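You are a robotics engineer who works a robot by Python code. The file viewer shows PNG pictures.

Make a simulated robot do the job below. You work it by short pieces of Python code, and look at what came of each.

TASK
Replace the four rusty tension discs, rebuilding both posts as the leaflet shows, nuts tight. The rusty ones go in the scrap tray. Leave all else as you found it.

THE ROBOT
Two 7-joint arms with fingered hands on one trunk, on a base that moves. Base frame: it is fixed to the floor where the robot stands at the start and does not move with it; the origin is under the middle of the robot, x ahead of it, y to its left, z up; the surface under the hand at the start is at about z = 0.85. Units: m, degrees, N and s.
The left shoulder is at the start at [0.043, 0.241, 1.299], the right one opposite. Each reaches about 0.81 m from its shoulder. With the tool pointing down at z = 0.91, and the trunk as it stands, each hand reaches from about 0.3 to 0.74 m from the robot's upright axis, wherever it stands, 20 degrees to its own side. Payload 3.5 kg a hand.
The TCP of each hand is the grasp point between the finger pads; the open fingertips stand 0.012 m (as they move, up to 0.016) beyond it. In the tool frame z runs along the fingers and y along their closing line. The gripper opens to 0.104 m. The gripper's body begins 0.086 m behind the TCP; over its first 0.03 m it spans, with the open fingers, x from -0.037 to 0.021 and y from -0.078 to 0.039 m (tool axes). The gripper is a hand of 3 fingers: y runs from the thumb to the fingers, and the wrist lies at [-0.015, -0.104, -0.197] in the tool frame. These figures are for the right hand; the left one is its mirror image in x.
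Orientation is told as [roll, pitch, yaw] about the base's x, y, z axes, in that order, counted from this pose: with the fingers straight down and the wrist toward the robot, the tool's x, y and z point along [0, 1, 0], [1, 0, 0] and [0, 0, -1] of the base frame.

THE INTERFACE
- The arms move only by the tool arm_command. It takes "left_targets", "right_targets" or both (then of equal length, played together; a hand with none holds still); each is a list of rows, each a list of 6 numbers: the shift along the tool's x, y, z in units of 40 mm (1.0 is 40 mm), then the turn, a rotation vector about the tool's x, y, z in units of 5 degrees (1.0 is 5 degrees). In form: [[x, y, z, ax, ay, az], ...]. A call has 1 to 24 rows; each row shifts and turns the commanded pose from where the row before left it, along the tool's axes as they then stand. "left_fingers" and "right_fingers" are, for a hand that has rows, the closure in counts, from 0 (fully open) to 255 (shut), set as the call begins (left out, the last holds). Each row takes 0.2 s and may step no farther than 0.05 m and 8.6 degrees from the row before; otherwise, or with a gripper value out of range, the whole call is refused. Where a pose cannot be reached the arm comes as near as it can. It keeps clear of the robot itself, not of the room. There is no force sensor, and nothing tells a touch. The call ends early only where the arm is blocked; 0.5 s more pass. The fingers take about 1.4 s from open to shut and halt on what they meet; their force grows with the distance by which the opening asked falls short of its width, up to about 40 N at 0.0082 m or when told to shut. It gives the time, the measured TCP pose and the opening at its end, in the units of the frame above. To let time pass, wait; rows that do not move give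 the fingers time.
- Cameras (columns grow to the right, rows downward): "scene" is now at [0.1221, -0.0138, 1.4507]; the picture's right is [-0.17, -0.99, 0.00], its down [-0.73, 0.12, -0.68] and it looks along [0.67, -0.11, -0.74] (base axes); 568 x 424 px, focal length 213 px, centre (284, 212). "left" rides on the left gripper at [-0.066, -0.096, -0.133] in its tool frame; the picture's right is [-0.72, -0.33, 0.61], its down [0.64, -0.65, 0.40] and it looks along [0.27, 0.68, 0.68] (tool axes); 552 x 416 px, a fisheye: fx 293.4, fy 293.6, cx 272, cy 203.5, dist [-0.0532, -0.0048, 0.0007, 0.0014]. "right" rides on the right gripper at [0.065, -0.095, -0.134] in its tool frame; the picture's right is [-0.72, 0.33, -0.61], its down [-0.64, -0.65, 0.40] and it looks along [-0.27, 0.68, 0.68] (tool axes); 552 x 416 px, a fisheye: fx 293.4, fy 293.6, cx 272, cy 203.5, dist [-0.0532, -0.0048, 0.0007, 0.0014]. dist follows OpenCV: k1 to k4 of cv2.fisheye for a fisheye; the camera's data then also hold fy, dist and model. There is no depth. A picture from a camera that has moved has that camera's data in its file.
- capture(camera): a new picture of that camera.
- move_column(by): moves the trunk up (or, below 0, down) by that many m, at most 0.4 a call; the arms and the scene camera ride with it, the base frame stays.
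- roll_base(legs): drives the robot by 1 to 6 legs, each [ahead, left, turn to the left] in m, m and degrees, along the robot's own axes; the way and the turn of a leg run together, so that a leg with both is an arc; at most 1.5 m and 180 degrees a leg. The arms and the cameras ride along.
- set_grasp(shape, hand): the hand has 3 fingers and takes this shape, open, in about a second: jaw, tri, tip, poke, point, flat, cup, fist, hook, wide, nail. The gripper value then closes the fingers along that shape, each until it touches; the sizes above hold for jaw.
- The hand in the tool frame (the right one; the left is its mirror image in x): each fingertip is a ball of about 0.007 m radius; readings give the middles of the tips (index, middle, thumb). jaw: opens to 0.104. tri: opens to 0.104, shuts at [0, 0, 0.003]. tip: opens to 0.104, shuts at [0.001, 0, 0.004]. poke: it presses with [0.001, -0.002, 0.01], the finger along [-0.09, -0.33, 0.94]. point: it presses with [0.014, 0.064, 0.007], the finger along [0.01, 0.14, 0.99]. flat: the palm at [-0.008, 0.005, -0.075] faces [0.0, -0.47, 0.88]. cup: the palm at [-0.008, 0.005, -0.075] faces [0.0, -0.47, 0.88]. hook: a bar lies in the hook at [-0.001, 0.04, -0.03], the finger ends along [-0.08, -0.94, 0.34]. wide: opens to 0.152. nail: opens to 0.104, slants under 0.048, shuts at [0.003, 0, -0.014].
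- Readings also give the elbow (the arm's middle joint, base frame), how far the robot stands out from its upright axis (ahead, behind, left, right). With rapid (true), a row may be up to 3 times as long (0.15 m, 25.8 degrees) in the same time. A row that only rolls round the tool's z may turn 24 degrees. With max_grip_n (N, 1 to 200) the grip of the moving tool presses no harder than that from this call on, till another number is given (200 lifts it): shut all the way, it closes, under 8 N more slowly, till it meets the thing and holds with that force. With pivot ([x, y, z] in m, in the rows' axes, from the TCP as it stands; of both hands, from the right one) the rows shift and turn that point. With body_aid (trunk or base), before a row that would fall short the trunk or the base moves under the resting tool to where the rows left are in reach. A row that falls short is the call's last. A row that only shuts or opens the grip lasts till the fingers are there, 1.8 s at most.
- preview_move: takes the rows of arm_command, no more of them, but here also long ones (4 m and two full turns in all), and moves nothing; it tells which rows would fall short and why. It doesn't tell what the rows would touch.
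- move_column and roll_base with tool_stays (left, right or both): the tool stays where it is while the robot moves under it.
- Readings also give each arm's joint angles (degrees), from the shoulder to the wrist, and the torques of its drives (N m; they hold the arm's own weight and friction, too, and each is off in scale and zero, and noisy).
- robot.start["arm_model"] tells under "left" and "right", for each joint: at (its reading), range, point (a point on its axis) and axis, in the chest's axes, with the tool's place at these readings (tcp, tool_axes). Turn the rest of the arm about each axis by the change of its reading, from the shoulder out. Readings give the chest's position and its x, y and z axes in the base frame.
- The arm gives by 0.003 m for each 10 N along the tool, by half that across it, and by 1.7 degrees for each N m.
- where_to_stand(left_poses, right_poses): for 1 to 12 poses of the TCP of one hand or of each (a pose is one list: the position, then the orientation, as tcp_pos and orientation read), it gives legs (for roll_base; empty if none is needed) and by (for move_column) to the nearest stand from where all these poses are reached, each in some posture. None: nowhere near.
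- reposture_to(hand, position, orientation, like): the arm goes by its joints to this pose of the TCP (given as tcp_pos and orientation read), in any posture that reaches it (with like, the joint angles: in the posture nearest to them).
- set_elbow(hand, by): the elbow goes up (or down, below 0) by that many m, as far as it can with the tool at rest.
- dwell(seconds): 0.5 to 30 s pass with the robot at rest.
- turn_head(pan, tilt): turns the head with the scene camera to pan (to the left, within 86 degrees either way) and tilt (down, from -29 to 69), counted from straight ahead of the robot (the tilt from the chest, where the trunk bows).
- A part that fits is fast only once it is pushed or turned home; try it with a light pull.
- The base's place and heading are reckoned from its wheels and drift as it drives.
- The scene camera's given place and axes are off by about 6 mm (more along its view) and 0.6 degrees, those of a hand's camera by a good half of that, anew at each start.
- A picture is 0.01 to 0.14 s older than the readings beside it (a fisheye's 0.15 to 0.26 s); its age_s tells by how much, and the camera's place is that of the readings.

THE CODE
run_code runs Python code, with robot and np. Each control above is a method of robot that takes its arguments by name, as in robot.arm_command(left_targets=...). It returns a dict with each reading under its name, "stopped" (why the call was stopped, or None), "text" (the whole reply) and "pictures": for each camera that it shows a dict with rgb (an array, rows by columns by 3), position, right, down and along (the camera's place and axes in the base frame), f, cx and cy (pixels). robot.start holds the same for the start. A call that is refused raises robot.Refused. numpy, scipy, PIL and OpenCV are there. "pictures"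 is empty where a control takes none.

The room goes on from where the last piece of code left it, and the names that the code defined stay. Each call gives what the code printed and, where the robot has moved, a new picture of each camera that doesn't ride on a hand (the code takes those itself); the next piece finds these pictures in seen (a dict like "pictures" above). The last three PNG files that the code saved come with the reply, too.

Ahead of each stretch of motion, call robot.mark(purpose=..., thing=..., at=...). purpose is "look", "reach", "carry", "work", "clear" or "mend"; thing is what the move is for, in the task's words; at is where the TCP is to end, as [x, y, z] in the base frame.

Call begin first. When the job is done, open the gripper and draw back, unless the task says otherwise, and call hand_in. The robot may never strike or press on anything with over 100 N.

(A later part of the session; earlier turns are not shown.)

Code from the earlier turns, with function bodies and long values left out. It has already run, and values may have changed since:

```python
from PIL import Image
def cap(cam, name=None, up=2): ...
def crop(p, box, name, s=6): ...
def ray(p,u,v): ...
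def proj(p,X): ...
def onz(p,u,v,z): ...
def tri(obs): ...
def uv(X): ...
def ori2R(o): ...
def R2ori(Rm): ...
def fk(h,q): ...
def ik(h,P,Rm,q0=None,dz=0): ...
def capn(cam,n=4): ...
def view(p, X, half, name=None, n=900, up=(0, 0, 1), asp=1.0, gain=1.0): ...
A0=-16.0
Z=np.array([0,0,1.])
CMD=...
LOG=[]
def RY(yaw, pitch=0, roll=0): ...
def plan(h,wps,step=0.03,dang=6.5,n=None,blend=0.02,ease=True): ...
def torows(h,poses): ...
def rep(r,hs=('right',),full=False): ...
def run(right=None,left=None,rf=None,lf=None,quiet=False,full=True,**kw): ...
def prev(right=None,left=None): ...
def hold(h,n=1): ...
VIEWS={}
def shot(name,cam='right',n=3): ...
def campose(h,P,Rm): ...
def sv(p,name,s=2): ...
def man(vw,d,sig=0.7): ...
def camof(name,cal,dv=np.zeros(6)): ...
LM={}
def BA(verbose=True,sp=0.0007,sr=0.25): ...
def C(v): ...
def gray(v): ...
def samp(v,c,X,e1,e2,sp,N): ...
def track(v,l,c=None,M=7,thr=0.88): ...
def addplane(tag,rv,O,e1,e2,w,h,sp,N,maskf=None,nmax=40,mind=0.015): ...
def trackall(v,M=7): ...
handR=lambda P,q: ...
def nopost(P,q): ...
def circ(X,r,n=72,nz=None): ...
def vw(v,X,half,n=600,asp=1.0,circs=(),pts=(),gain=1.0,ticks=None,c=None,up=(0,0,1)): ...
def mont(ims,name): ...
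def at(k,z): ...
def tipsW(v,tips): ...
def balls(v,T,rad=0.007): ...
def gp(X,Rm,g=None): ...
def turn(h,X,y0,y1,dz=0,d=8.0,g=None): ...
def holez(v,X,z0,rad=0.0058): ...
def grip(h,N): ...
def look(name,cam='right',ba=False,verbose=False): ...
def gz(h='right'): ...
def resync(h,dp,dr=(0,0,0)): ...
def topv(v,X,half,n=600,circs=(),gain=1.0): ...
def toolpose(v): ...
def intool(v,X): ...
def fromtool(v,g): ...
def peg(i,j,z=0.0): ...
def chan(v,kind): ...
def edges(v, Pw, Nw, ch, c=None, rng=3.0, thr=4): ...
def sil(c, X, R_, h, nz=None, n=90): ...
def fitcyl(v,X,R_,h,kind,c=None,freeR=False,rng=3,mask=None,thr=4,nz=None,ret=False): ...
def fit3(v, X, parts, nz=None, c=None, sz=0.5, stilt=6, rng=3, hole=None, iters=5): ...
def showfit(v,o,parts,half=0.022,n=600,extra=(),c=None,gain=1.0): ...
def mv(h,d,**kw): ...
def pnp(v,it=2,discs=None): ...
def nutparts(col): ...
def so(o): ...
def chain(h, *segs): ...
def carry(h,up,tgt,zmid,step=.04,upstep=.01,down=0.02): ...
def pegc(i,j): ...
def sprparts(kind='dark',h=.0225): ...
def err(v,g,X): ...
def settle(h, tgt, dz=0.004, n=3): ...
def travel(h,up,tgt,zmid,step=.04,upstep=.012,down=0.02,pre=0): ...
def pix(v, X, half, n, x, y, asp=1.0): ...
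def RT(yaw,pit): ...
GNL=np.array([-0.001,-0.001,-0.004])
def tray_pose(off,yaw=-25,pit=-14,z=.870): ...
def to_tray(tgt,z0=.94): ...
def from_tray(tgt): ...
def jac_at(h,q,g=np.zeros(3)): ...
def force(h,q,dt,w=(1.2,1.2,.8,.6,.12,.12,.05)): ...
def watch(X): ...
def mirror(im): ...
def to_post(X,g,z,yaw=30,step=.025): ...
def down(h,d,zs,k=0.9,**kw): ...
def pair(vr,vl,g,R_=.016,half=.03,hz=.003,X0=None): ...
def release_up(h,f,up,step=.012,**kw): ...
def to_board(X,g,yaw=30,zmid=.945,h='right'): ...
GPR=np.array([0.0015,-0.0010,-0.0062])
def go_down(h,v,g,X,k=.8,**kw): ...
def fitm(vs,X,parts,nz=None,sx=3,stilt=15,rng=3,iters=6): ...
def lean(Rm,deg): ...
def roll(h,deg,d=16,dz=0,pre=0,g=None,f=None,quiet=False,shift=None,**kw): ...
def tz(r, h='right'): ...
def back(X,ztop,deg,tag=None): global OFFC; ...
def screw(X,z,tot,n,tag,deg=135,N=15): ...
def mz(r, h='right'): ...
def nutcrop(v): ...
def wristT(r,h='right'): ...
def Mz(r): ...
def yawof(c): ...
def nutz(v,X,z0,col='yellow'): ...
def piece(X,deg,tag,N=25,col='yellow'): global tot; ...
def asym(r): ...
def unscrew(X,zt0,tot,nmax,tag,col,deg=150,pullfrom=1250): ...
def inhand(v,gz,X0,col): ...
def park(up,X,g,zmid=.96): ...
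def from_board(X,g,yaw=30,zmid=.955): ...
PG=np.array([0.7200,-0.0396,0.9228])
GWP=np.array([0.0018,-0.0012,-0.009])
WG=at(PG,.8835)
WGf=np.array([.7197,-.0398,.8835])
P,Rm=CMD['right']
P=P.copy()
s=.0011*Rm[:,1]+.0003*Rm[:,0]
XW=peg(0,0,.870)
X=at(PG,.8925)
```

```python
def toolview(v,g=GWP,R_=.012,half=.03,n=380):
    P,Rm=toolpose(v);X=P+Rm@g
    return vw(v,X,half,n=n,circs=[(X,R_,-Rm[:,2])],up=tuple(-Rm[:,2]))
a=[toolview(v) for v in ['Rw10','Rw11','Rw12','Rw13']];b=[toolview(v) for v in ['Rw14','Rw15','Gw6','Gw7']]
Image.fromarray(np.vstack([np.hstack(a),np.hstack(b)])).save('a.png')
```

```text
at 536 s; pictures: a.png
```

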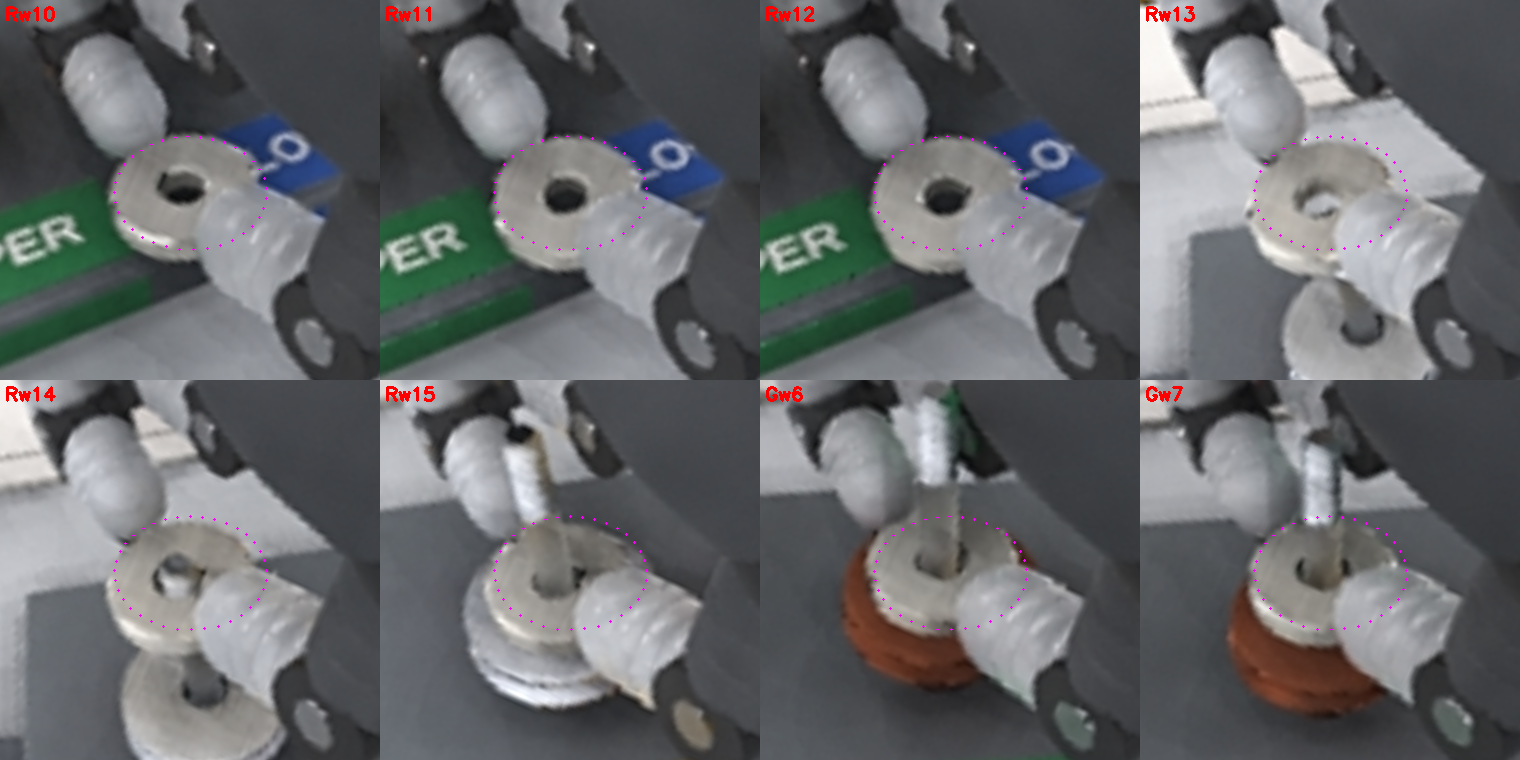

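```python
GW=np.array([.0019,.0006,-.0068])
XW=peg(0,0,.8835)
robot.mark(purpose='carry',thing='washer of the green post',at=[float(x) for x in gp(peg(0,0,.870),RY(30),GW)[0]])
r=run(right=park(.036,XW,GW,zmid=.95),max_grip_n=3)
look('Gw8')
X=fromtool('Gw8',GW);print(X,peg(0,0))
mont([vw('Gw8',X,.035,n=750,circs=[(X,.012),(peg(0,0,.866),.006),(peg(0,0,.874),.002)]),toolview('Gw8',GW,n=750)],'a.png')
```

```text
right t 540.3 tcp [0.5653, -0.21, 0.8775] err mm [-1.9 -1.1  0.8] deg [ 0.   0.  -0.2] gap 0.0177 stopped None
  tips [[0.0022, 0.0163, -0.0135], [-0.0092, -0.0037, -0.053], [0.002, -0.0162, -0.0146]] 
  q [68.9, 69.2, -112.7, 123.1, 13.7, -34.3, 65.1] tq [6.69, 2.93, 2.93, 2.08, -0.18, 0.19, 0.11] chest [0.3134, 0.1183, 1.3001]
Gw8 landmarks 14 dv [ 0.4 -0.1  1.3] [ 0.11 -0.1  -0.16]
[ 0.5676 -0.207   0.8848] [ 0.5673 -0.2069  0.    ]
at 540 s; pictures: scene, a.png
```

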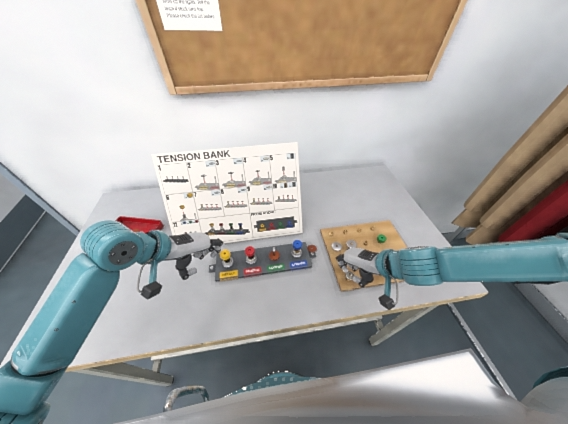

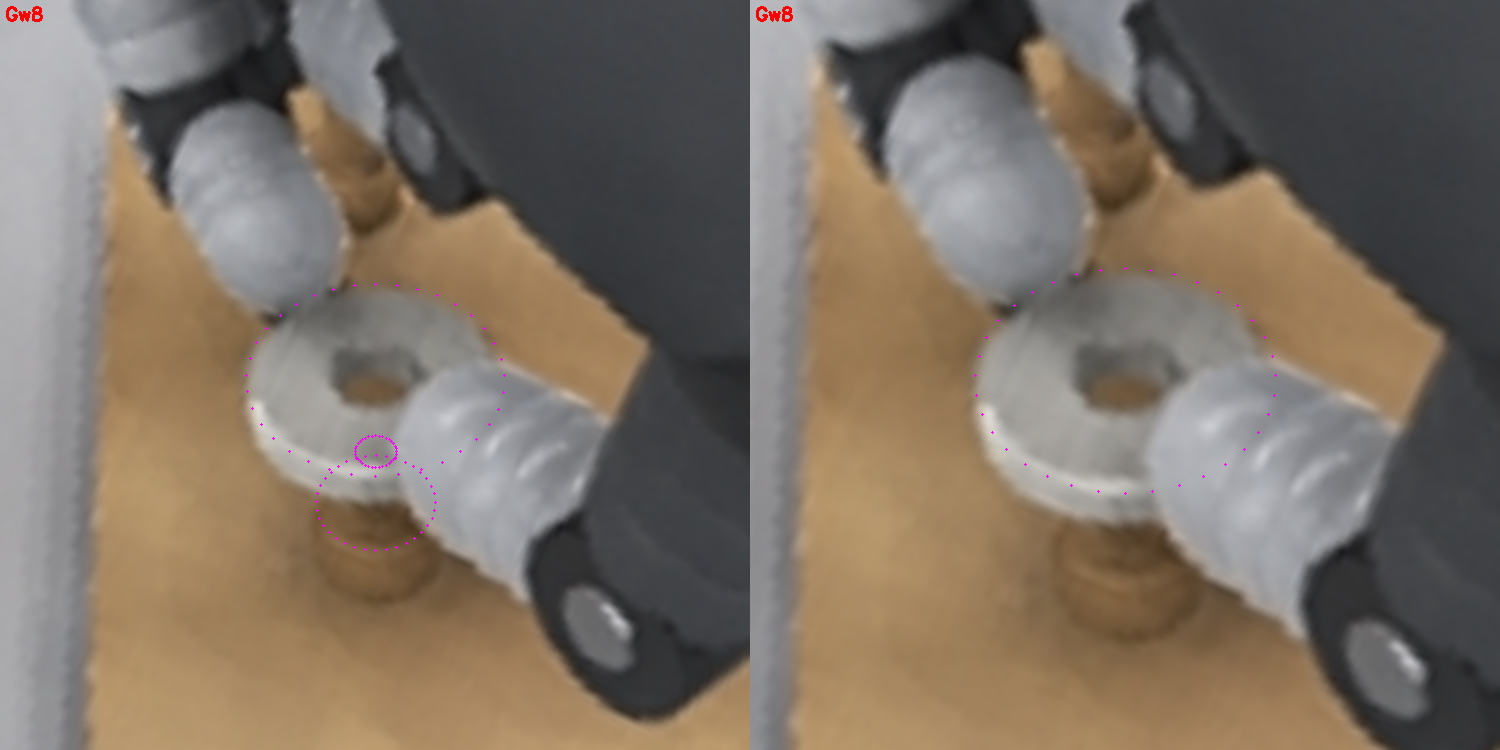

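```python
d=err('Gw8',GW,peg(0,0,.8703))
r=down('right',d,[.004,.008,.012,.0143],max_grip_n=3)
look('Gw9')
X=fromtool('Gw9',GW);print(X,peg(0,0))
mont([vw('Gw9',X,.035,n=750,circs=[(X,.012),(peg(0,0,.866),.006),(peg(0,0,.874),.002)])],'a.png')
```

```text
Gw8 part at [ 0.5676 -0.207   0.8848] to target mm [ -0.4   0.1 -14.5]
right t 541.6 tcp [0.5666, -0.2093, 0.8641] err mm [-0.3 -0.5  1.7] deg [ 0.  -0.1 -0.2] gap 0.0179 stopped None
  tips [[0.0029, 0.0159, -0.0141], [-0.0092, -0.0037, -0.053], [0.002, -0.0162, -0.0146]] 
  q [66.2, 67.8, -111.8, 120.6, 10.8, -33.3, 67.0] tq [6.16, 3.47, 1.71, 2.31, 0.08, 0.09, 0.02] chest [0.3133, 0.1183, 1.3002]
Gw9 landmarks 12 dv [ 1.  -0.1  1. ] [ 0.08 -0.18 -0.16]
[ 0.568  -0.2069  0.8702] [ 0.5673 -0.2069  0.    ]
at 542 s; pictures: scene, a.png
```

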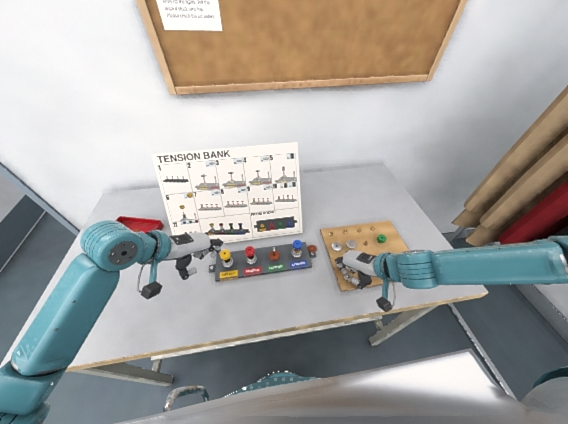

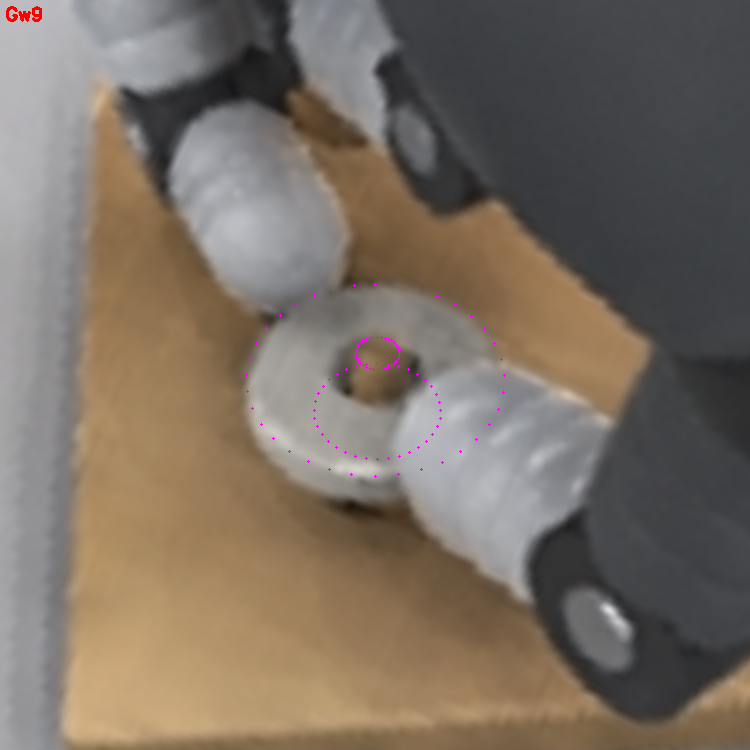

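```python
print([k for k in VIEWS if VIEWS[k]['cam']=='left'])
for i,(c,r_) in enumerate(LOG[:66]):
    t=r_['left_fingertips']
    if t[1][2]<-.04 and t[1][1]<0:
        yaw=np.degrees(np.arctan2(c['left'][1][1,1],c['left'][1][0,1]))-A0
        print(i,r_['t'],r_['left_finger_gap'],t[0],t[2],'cmd',c['left'][0],'yaw',round(yaw),r_['left_joint torques'])
print(LM['d3'],LM['d4'],A0)
```

```text
['L1', 'L2', 'L3', 'L4', 'L5', 'L6', 'L8', 'Ln1', 'Ls1', 'Ls2', 'Ls3', 'Lw1', 'Lw2', 'Lw3', 'Ld1', 'Ld2', 'Ld3', 'Ld3b', 'Lt1', 'Lm1', 'Lm2', 'Lm3', 'Lm4', 'Lm5', 'Lm6', 'Lt2', 'Lt3', 'Ld4', 'Ld5', 'Ld6', 'Ld7', 'Lt4', 'Lw5', 'Ld8', 'Ld9', 'Ld10', 'Ld11', 'Le5', 'Le7', 'Le8', 'Lw6', 'Lw7', 'Lw9', 'Lw10', 'Lw11', 'Lw12', 'Lw13', 'Lw14', 'Lw16', 'Ls10', 'Ls12', 'Ln4', 'Ln6', 'Ln8', 'Lx1', 'Lx2', 'LG0', 'LGs1', 'LGs3', 'LGw1', 'Gw1l', 'Gw2l', 'Gw3l', 'Gw4l', 'Gw5l', 'Gw6l', 'Gw7l']
55 148.5 0.0427 [-0.0004, 0.0295, -0.0141] [-0.0002, -0.0291, -0.0144] cmd [0.828  0.2216 0.872 ] yaw -30 [8.04, 4.16, 3.17, 4.78, 0.2, 0.59, -0.02]
56 150.3 0.0427 [-0.0014, 0.0277, -0.0143] [-0.0015, -0.029, -0.0154] cmd [0.8268 0.2222 0.842 ] yaw -30 [7.38, 3.41, 2.48, 3.84, 0.15, 0.28, 0.02]
57 151.0 0.0329 [-0.0024, 0.0208, -0.0148] [-0.0007, -0.0244, -0.0151] cmd [0.8268 0.2222 0.842 ] yaw -30 [6.82, 3.4, 2.23, 4.14, 0.01, 0.15, 0.04]
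58 152.1 0.0245 [-0.0022, 0.0188, -0.0128] [-0.0023, -0.0224, -0.014] cmd [0.8268 0.2222 0.866 ] yaw -30 [8.55, 4.05, 2.97, 4.79, 0.15, 0.4, 0.02]
59 159.8 0.0244 [-0.0022, 0.0188, -0.0128] [-0.0023, -0.0218, -0.0136] cmd [1.019  0.3595 0.8684] yaw -13 [12.42, 5.04, 1.72, 4.91, 0.48, 0.39, 0.0]
60 161.2 0.0423 [-0.0011, 0.0285, -0.014] [-0.0016, -0.0306, -0.0155] cmd [1.019  0.3595 0.8684] yaw -13 [12.34, 5.22, 1.42, 4.69, 0.39, 0.31, 0.03]
61 165.7 0.0426 [-0.0011, 0.0285, -0.014] [-0.0016, -0.0306, -0.0155] cmd [0.7595 0.0958 0.8895] yaw -30 [7.59, -0.26, 2.23, 4.92, -0.12, 0.58, 0.03]
62 167.3 0.0426 [-0.0011, 0.0285, -0.014] [-0.0016, -0.0306, -0.0155] cmd [0.7576 0.0952 0.8665] yaw -30 [7.53, -0.3, 2.1, 4.95, -0.11, 0.59, 0.04]
63 170.3 0.0244 [-0.0034, 0.0184, -0.0134] [-0.0019, -0.023, -0.0148] cmd [0.7576 0.0952 0.8665] yaw -30 [6.45, 0.58, 1.58, 4.44, 0.12, 0.28, 0.02]
64 175.7 0.0234 [-0.002, 0.0187, -0.0137] [-0.0009, -0.0214, -0.0155] cmd [0.7576 0.0952 0.9025] yaw -30 [8.39, -1.39, 1.75, 5.73, 0.52, 0.65, 0.14]
65 184.0 0.0 [-0.0057, 0.0028, -0.0142] [-0.0028, -0.0083, -0.0147] cmd [0.998  0.3254 0.8684] yaw -13 [11.13, 5.02, 2.3, 5.32, 0.2, 0.53, 0.09]
[ 0.6711 -0.2363  0.8673] [ 0.658  -0.2839  0.8682] -16.0
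at 542 s; pictures: none, as the robot has not moved
```

```python
GPL2=np.array([-.0015,-.001,-.0052])
D3=at('d3',.8675)
tR=gp(D3+.013*Z,RY(30),GPR);tL=gp(at(PG,.8795)+.013*Z,RY(-30),GPL2)
P=CMD['right'][0].copy()
pr=chain('right',lambda:hold('right',3),lambda:plan('right',[(at(P,.9),None),(at(tR[0],.902),None),(tR[0]+.005*Z,None)],step=.025,blend=.02),lambda:settle('right',tR,.005))
pl=chain('left',lambda:plan('left',[(at(tL[0],.955),tL[1]),(at(tL[0],.925),None)],step=.035,blend=.02),lambda:plan('left',[(tL[0]+.005*Z,None)],step=.012,ease=False),lambda:settle('left',tL,.005))
print(len(pr),len(pl));prev(right=pr,left=pl)
robot.mark(purpose='reach',thing='upper rusty disc of the green post',at=[float(x) for x in gp(at(PG,.8795),RY(-30),GPL2)[0]])
r=run(right=pr,left=pl,rf=150,lf=150,max_grip_n=3)
look('Gd1');look('Gd1l','left')
X=at(PG,.8795);d=err('Gd1l',GPL2,X)
mont([vw('Gd1',X,.04,n=750,circs=[(X,.016)]),vw('Gd1l',X,.04,n=750,circs=[(X,.016)],gain=1.25)],'a.png');sv(VIEWS['Gd1'],'b.png')
```

```text
15 15
every row is in reach
left fingertips at the last pose, as now bent (base frame): [[0.741, -0.06, 0.901], [0.726, -0.03, 0.934], [0.702, -0.019, 0.902]]
right fingertips at the last pose, as now bent (base frame): [[0.686, -0.232, 0.889], [0.669, -0.249, 0.928], [0.654, -0.241, 0.89]]
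right t 545.1 tcp [0.6724, -0.2376, 0.8734] err mm [ 0.  -0.1 -0.9] deg [ 0.  -0.1 -0.2] gap 0.0423 stopped None
  tips [[0.0013, 0.0281, -0.0144], [-0.0087, -0.0041, -0.0478], [0.0008, -0.03, -0.0152]] 
  q [78.7, 55.4, -115.6, 101.0, 36.2, -24.8, 52.3] tq [10.1, 2.36, 3.54, 1.26, -0.01, 0.22, 0.07] chest [0.3141, 0.1181, 1.3013]
left t 545.1 tcp [0.723, -0.0399, 0.8871] err mm [ 1.2 -0.6 -0.2] deg [-0.1  0.  -0.1] gap 0.0419 stopped None
  tips [[-0.0009, 0.0274, -0.0138], [0.0092, -0.0037, -0.0468], [-0.001, -0.0285, -0.0144]] 
  q [31.5, 3.6, -50.7, 89.7, 10.1, -69.9, 23.3] tq [9.64, -3.43, 2.42, 4.62, -0.37, 0.47, 0.1] chest [0.3141, 0.1181, 1.3013]
Gd1 landmarks 8 dv [ 0.6  0.7 -0.5] [ 0.24  0.04 -0.14]
Gd1l landmarks 17 dv [2.2 0.9 0.3] [-0.03  0.11 -0.03]
Gd1l part at [ 0.7222 -0.0387  0.8928] to target mm [ -2.2  -0.9 -13.3]
at 545 s; pictures: scene, a.png, b.png
```

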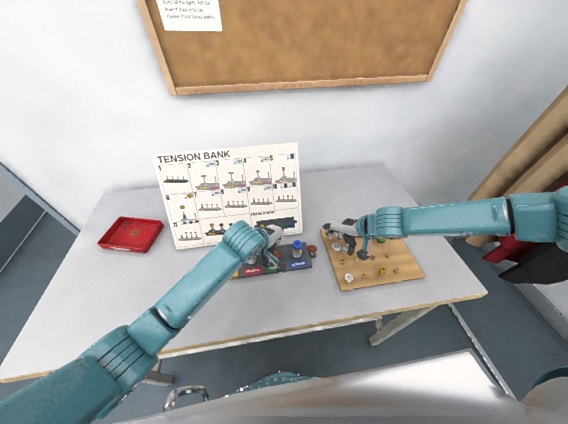

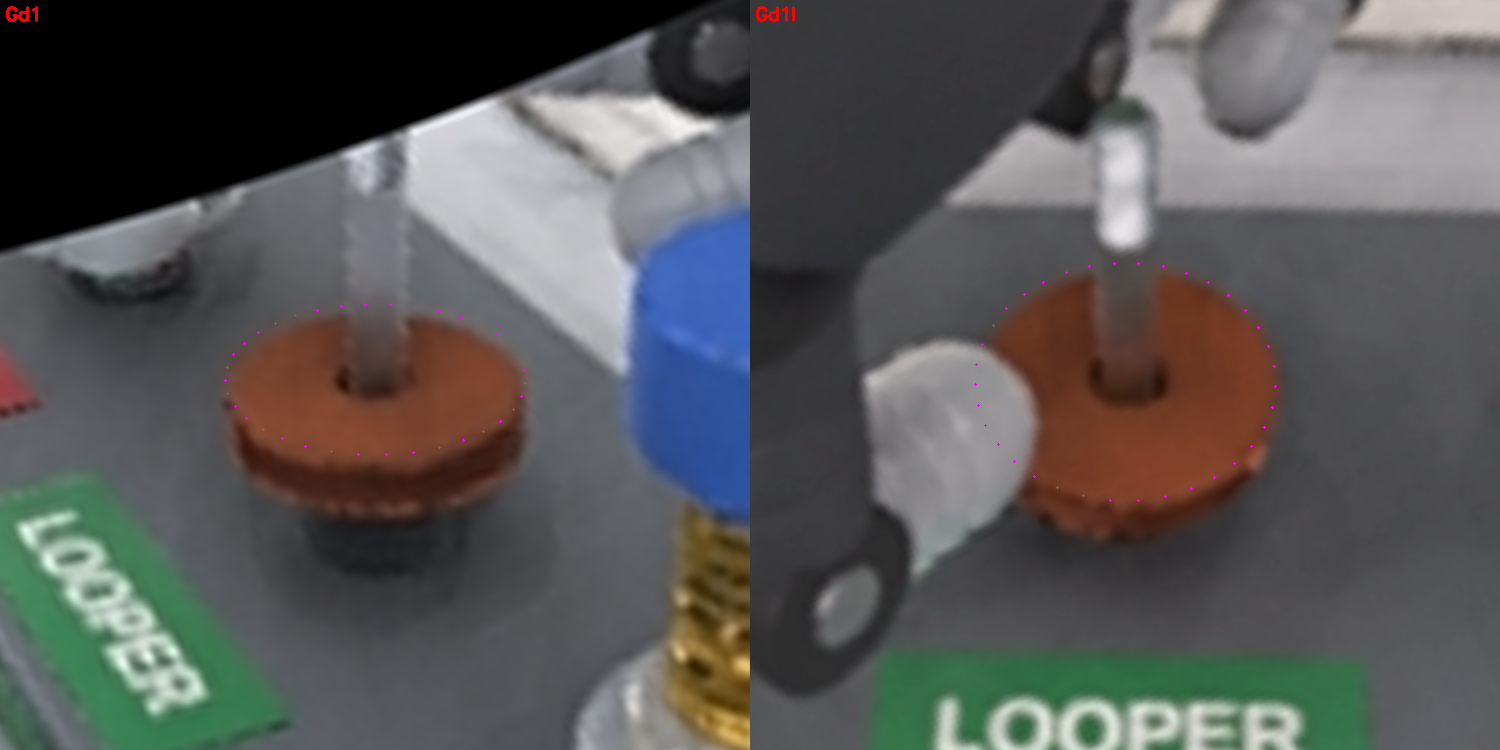

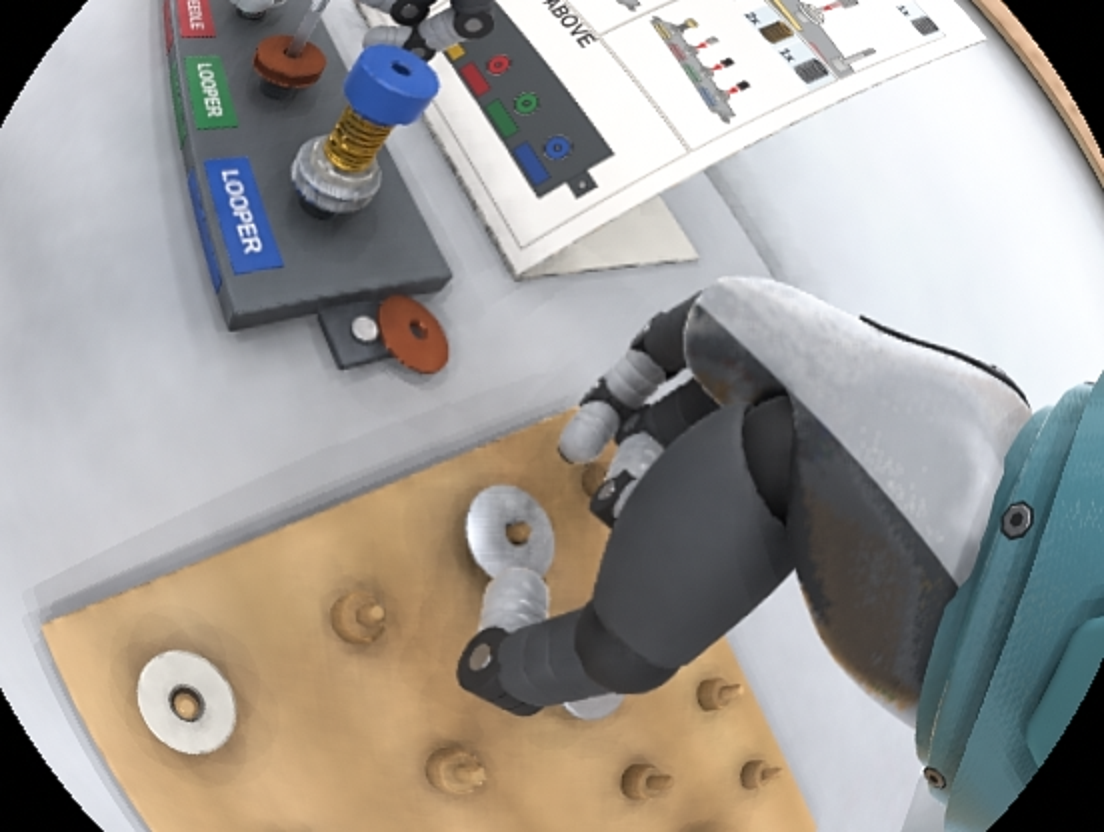

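```python
X=at(PG,.8792)
o=fitcyl('Gd1l',X,.016,.001,'rust');print(o)
r=go_down('left','Gd1l',GPL2,X,k=1.0)
look('Gd2');look('Gd2l','left')
d=err('Gd2l',GPL2,X)
T=tipsW('Gd2l',r['left_fingertips']);print(T)
mont([vw('Gd2',X,.04,n=750,circs=[(X,.016)]+balls('Gd2',T[[0,2]])),vw('Gd2l',X,.04,n=750,circs=[(X,.016)]+balls('Gd2l',T[[0,2]]),gain=1.25)],'a.png')
```

```text
(array([ 0.719 , -0.0399,  0.8792]), 0.016, 55, 0.19406087445315257)
Gd1l part at [ 0.7222 -0.0387  0.8928] to target mm [ -2.2  -0.9 -13.6]
left t 546.4 tcp [0.7206, -0.0411, 0.8735] err mm [ 1.  -0.9 -0.2] deg [-0.2 -0.1 -0.1] gap 0.0419 stopped None
  tips [[-0.0009, 0.0274, -0.0138], [0.0092, -0.0037, -0.0468], [-0.001, -0.0285, -0.0144]] 
  q [30.7, 3.5, -51.1, 87.9, 9.3, -67.7, 23.4] tq [8.77, -3.32, 2.31, 5.08, -0.25, 0.55, 0.06] chest [0.3141, 0.1181, 1.3013]
Gd2 landmarks 7 dv [ 0.4  0.5 -0.3] [ 0.23  0.02 -0.17]
Gd2l landmarks 15 dv [2.2 0.3 1.6] [ 0.01  0.07 -0.  ]
Gd2l part at [ 0.7201 -0.0402  0.8805] to target mm [-0.1  0.6 -1.3]
[[ 0.7402 -0.0602  0.8891]
 [ 0.7259 -0.0308  0.9221]
 [ 0.7013 -0.02    0.8898]]
at 546 s; pictures: scene, a.png
```

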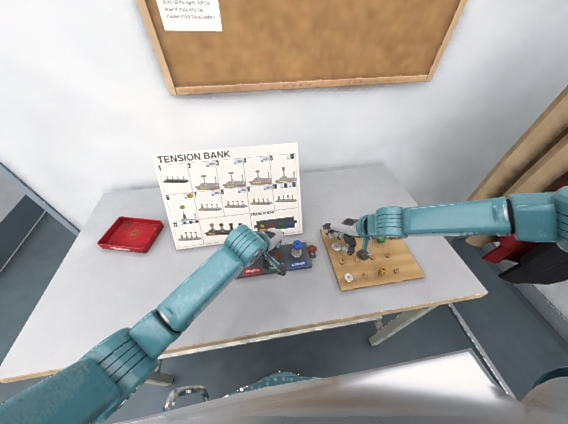

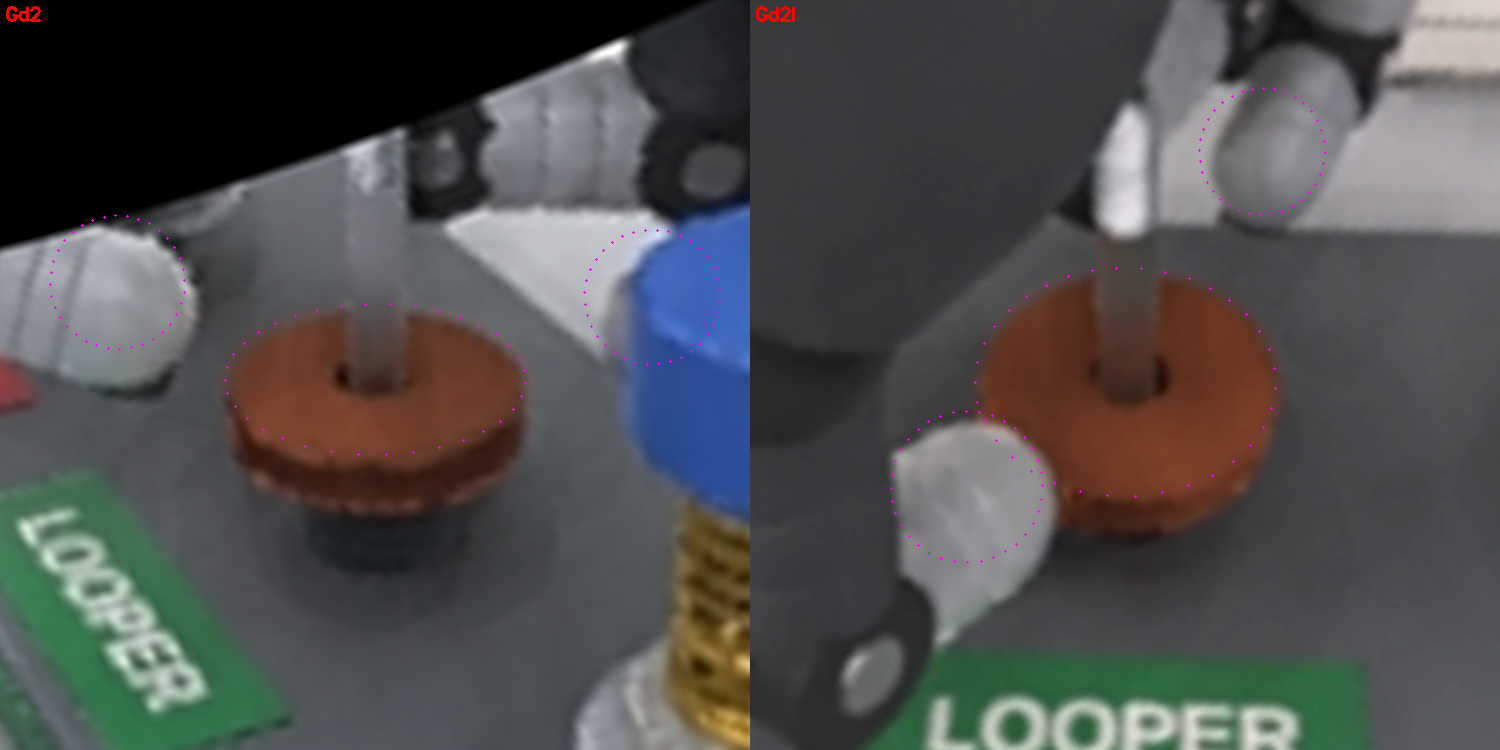

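```python
P,Rm=CMD['left'];P=P.copy();s=np.array([-.0002,.0006,-.0016])
r=run(left=[(P+.6*s,Rm),(P+s,Rm)],quiet=True)
r=grip('left',3);rep(r,['left'],True)
look('Gd3');look('Gd3l','left')
d=err('Gd3l',GPL2,X);print(intool('Gd3l',X))
T=tipsW('Gd3l',r['left_fingertips']);print(T)
mont([vw('Gd3',X,.04,n=750,circs=[(X,.016)]),vw('Gd3l',X,.04,n=750,circs=[(X,.016)],gain=1.25)],'a.png')
```

```text
left t 548.5 tcp [0.7206, -0.0391, 0.8729] err mm [1.2 0.5 0.8] deg [-0.1  0.1  0. ] gap 0.0262 stopped None
  tips [[-0.0017, 0.0194, -0.0143], [0.009, -0.0028, -0.0513], [-0.001, -0.0228, -0.0146]] 
  q [30.7, 3.6, -51.1, 87.9, 9.4, -67.6, 23.3] tq [8.14, -2.66, 2.16, 5.35, -0.23, 0.45, 0.06] chest [0.314, 0.1181, 1.3013]
Gd3 landmarks 8 dv [ 0.4  0.6 -0.3] [ 0.21 -0.18 -0.16]
Gd3l landmarks 14 dv [2.8 0.6 1.9] [-0.01  0.1  -0.01]
Gd3l part at [ 0.7204 -0.0393  0.8792] to target mm [-0.4 -0.3  0. ]
[-0.002  -0.0011 -0.0052]
[[ 0.7345 -0.0541  0.8882]
 [ 0.7268 -0.0307  0.9252]
 [ 0.7057 -0.0233  0.8886]]
at 549 s; pictures: scene, a.png
```

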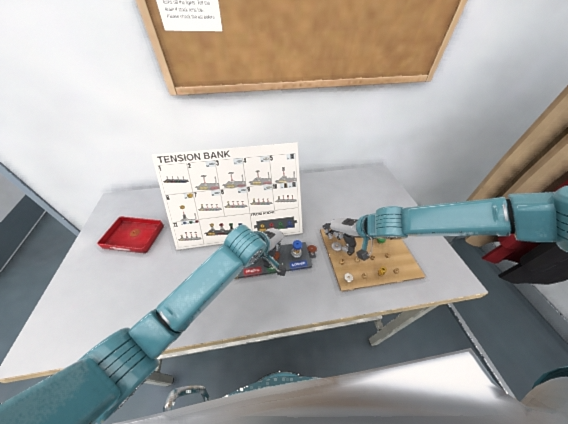

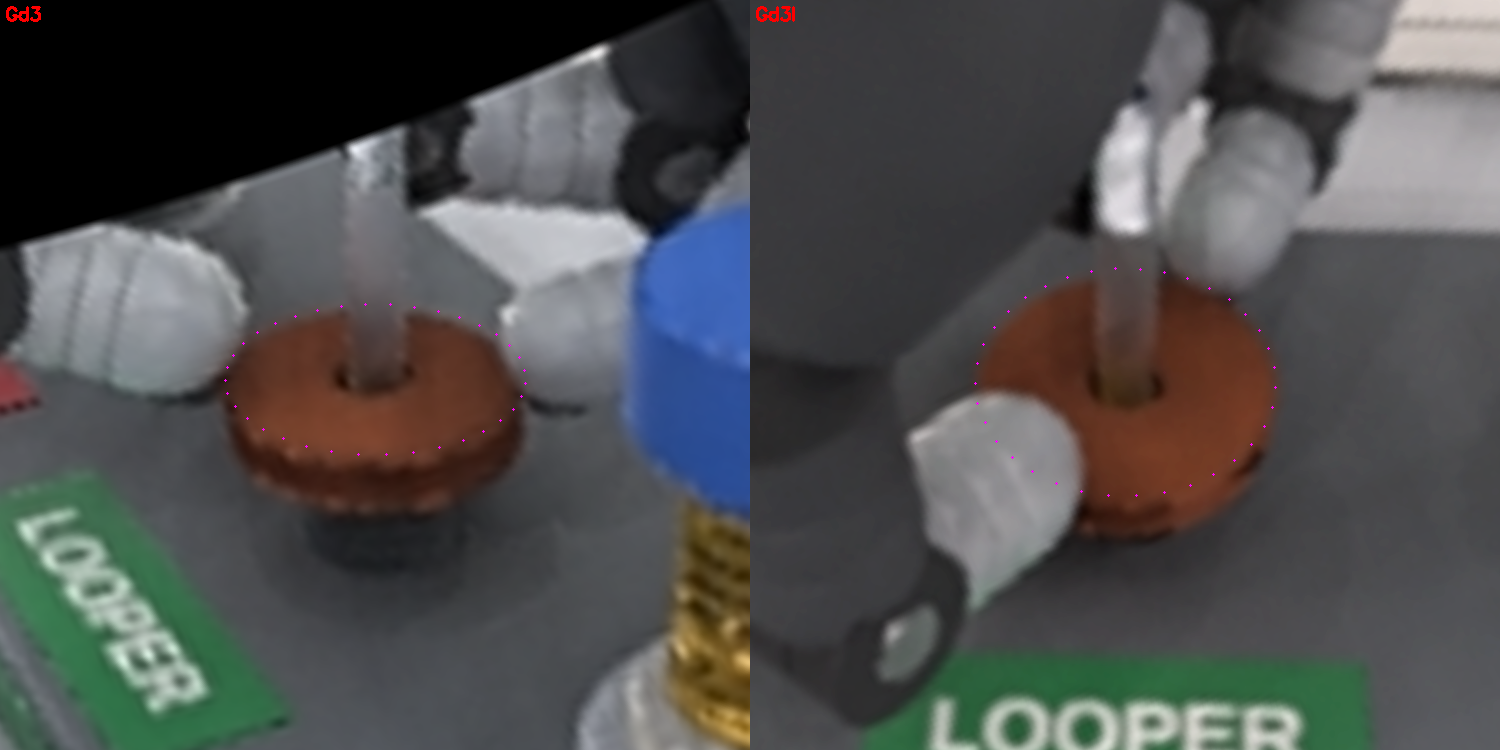

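```python
TT=tray_pose(-.030,-13,-15,.872)
robot.mark(purpose='carry',thing='upper rusty disc of the green post',at=[float(x) for x in TT[0]])
P,Rm=CMD['left'];P=P.copy();s=np.array([.0003,0,0])
r=run(left=[(P+s+.003*Z,Rm),(P+s+.007*Z,Rm),(P+s+.011*Z,Rm)],max_grip_n=3)
look('Gd4');look('Gd4l','left')
X=fromtool('Gd4l',GNL);print(X,intool('Gd4l',at(PG,X[2])))
mont([vw('Gd4',X,.04,n=750,circs=[(X,.016)]),vw('Gd4l',X,.04,n=750,circs=[(X,.016)],gain=1.25)],'a.png')
```

```text
left t 549.5 tcp [0.7204, -0.0395, 0.8818] err mm [ 0.7  0.1 -1.3] deg [-0.2  0.1 -0. ] gap 0.0262 stopped None
  tips [[-0.0026, 0.019, -0.0136], [0.0081, -0.0038, -0.0533], [-0.0017, -0.023, -0.0151]] 
  q [30.9, 3.8, -50.8, 89.6, 9.6, -69.3, 23.4] tq [8.89, -3.18, 2.06, 5.53, 0.06, 0.25, 0.01] chest [0.3144, 0.1179, 1.3013]
Gd4 landmarks 9 dv [ 0.5  0.5 -0.3] [ 0.18 -0.19 -0.18]
Gd4l landmarks 16 dv [ 1.9  1.2 -1.3] [-0.04  0.07  0.01]
[ 0.7202 -0.0384  0.8858] [-0.002  -0.0003 -0.004 ]
at 549 s; pictures: scene, a.png
```

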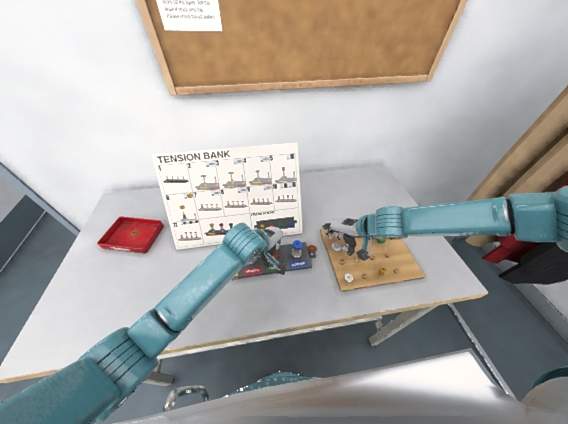

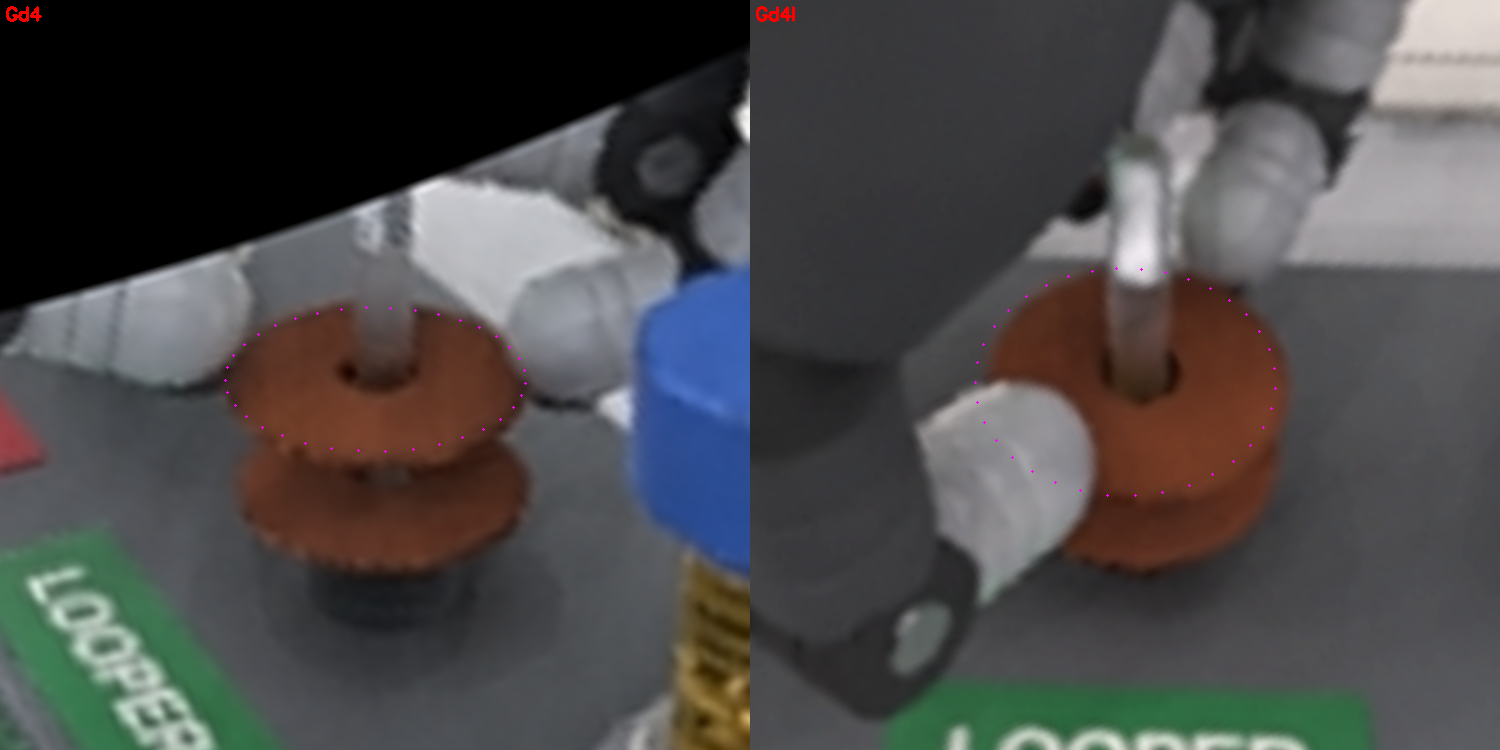

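```python
GL=np.array([-.0024,-.0012,-.0048])
P,Rm=CMD['left'];P=P.copy();s=.0009*Rm[:,1]+.0003*Rm[:,0]
r=run(left=[(P+s+.003*Z,Rm),(P+s+.01*Z,Rm),(P+s+.018*Z,Rm),(P+s+.023*Z,Rm)],max_grip_n=3)
look('Gd5');look('Gd5l','left')
X=fromtool('Gd5l',GL);print(X,intool('Gd5l',at(PG,X[2])))
mont([vw('Gd5',X,.04,n=750,circs=[(X,.016)]),vw('Gd5l',X,.03,n=750,circs=[(X,.016),(X,.004)],gain=1.25)],'a.png')
```

```text
left t 550.7 tcp [0.7216, -0.0393, 0.9065] err mm [1.1 0.7 0.4] deg [-0.1  0.  -0. ] gap 0.0112 stopped None
  tips [[-0.0034, 0.0096, -0.0125], [0.0091, -0.0045, -0.0468], [-0.0022, -0.0163, -0.0155]] 
  q [32.3, 3.6, -49.9, 92.8, 10.8, -73.6, 23.1] tq [9.15, -3.57, 2.45, 4.66, -0.27, 0.52, 0.04] chest [0.314, 0.1181, 1.3013]
Gd5 landmarks 9 dv [ 0.4  0.6 -0.3] [ 0.19 -0.18 -0.17]
Gd5l landmarks 19 dv [2.5 1.8 1.2] [0.02 0.09 0.01]
[ 0.7205 -0.039   0.9121] [-0.0032 -0.0011 -0.0048]
at 551 s; pictures: scene, a.png
```

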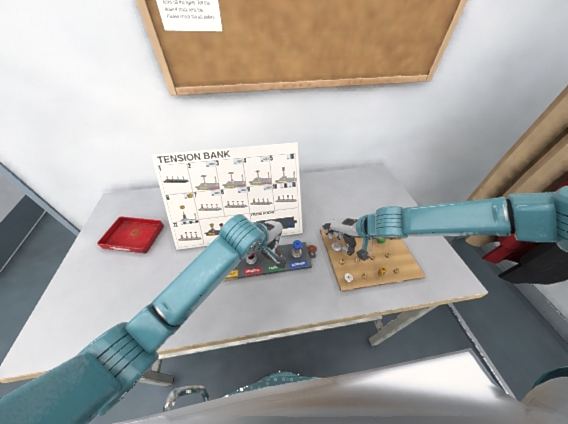

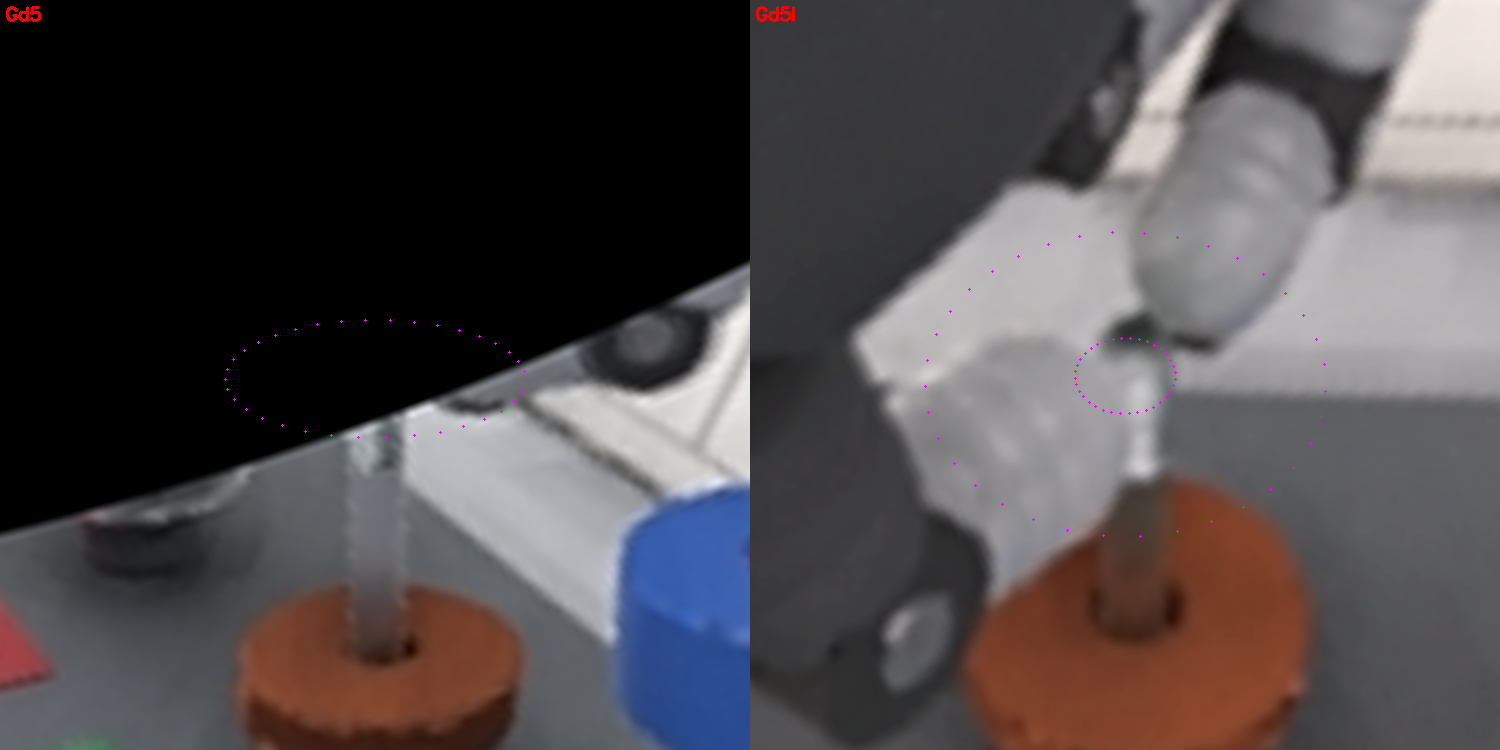

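```python
GPL3=np.array([-.0022,-.001,-.0068]);X=at(PG,.8792)
robot.mark(purpose='mend',thing='upper rusty disc of the green post',at=[float(x) for x in gp(X,RY(-30),GPL3)[0]])
d=err('Gd5l',GPL3,X)
P,Rm=CMD['left'];P=P.copy();dd=np.array([d[0],d[1],0])
zs=np.array([0,0,.1,.35,.6,.8,.92,1.])*(d[2]-.0003)
r=run(left=[(P+dd*min(1,i/3)+z*Z,Rm) for i,z in enumerate(zs)],lf=150,max_grip_n=20)
look('Gd6');look('Gd6l','left')
d=err('Gd6l',GPL3,X)
mont([vw('Gd6',X,.04,n=750,circs=[(X,.016)]),vw('Gd6l',X,.04,n=750,circs=[(X,.016)],gain=1.25)],'a.png')
```

```text
Gd5l part at [ 0.7208 -0.039   0.9141] to target mm [ -0.8  -0.6 -34.9]
left t 553.2 tcp [0.7207, -0.0401, 0.8702] err mm [ 0.9  0.5 -0.7] deg [-0.1  0.1  0. ] gap 0.0438 stopped None
  tips [[-0.0009, 0.0289, -0.0143], [0.0091, -0.0045, -0.0468], [-0.0012, -0.0283, -0.0149]] 
  q [30.5, 3.3, -50.8, 87.4, 9.2, -67.3, 23.0] tq [8.71, -3.37, 2.49, 5.2, -0.31, 0.49, 0.01] chest [0.3141, 0.118, 1.3013]
Gd6 landmarks 7 dv [ 0.5  0.5 -0.3] [ 0.24  0.04 -0.15]
Gd6l landmarks 14 dv [3.1 1.6 3.2] [-0.03  0.07 -0.03]
Gd6l part at [ 0.7206 -0.0398  0.8809] to target mm [-0.6  0.2 -1.7]
at 553 s; pictures: scene, a.png
```

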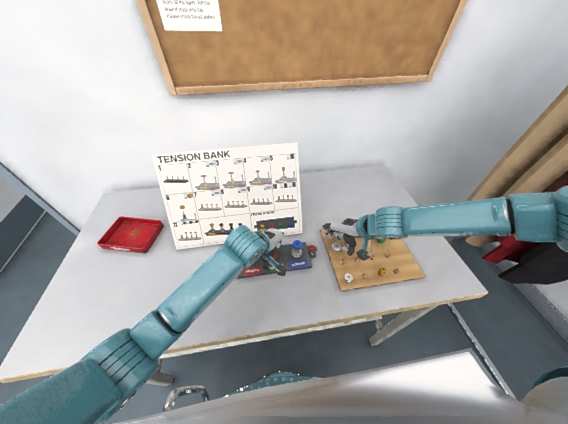

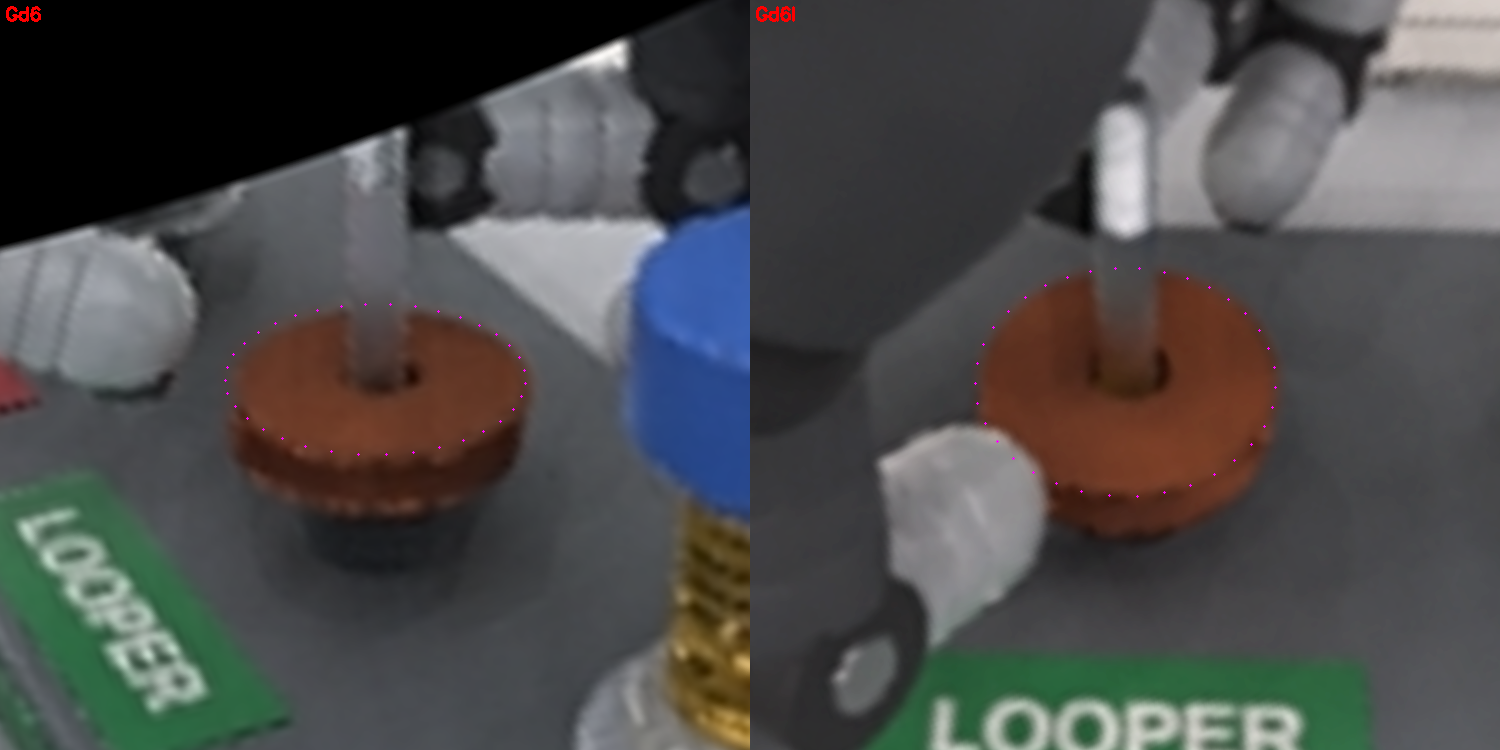

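```python
P,Rm=CMD['left'];P=P.copy();s=np.array([-.0006,.0,-.002])
r=run(left=[(P+.6*s,Rm),(P+s,Rm)],quiet=True)
look('Gd7');look('Gd7l','left');d=err('Gd7l',GPL3,X)
a=[vw('Gd7',X,.04,n=500,circs=[(X,.016)])]
r=grip('left',3);rep(r,['left'],True)
look('Gd8');look('Gd8l','left')
d=err('Gd8l',GPL3,X);print(intool('Gd8l',X))
mont([vw('Gd7',X,.035,n=750,circs=[(X,.016)]),vw('Gd8',X,.035,n=750,circs=[(X,.016)])],'a.png');mont([vw('Gd3l',X,.035,n=750,circs=[(X,.016)],gain=1.25),vw('Gd8l',X,.035,n=750,circs=[(X,.016)],gain=1.25)],'b.png')
```

```text
Gd7 landmarks 7 dv [ 0.5  0.5 -0.3] [ 0.23  0.03 -0.16]
Gd7l landmarks 13 dv [3.2 1.2 2.1] [-0.03  0.13 -0.05]
Gd7l part at [ 0.7201 -0.0402  0.8777] to target mm [-0.1  0.6  1.5]
left t 555.1 tcp [0.7197, -0.0402, 0.8705] err mm [0.5 0.4 1.6] deg [-0.1  0.  -0. ] gap 0.0285 stopped None
  tips [[-0.0024, 0.019, -0.0145], [0.009, -0.0033, -0.0493], [-0.0017, -0.0237, -0.0144]] 
  q [30.3, 3.4, -50.9, 87.5, 9.0, -67.1, 23.1] tq [8.54, -3.43, 2.01, 4.59, -0.22, 0.48, 0.02] chest [0.3141, 0.118, 1.3013]
Gd8 landmarks 8 dv [ 0.3  0.6 -0.2] [ 0.21 -0.18 -0.17]
Gd8l landmarks 13 dv [2.5 1.4 2.5] [-0.1   0.08 -0.06]
Gd8l part at [ 0.7194 -0.04    0.8782] to target mm [0.6 0.4 1. ]
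[-0.0015 -0.0008 -0.0078]
at 555 s; pictures: scene, a.png, b.png
```

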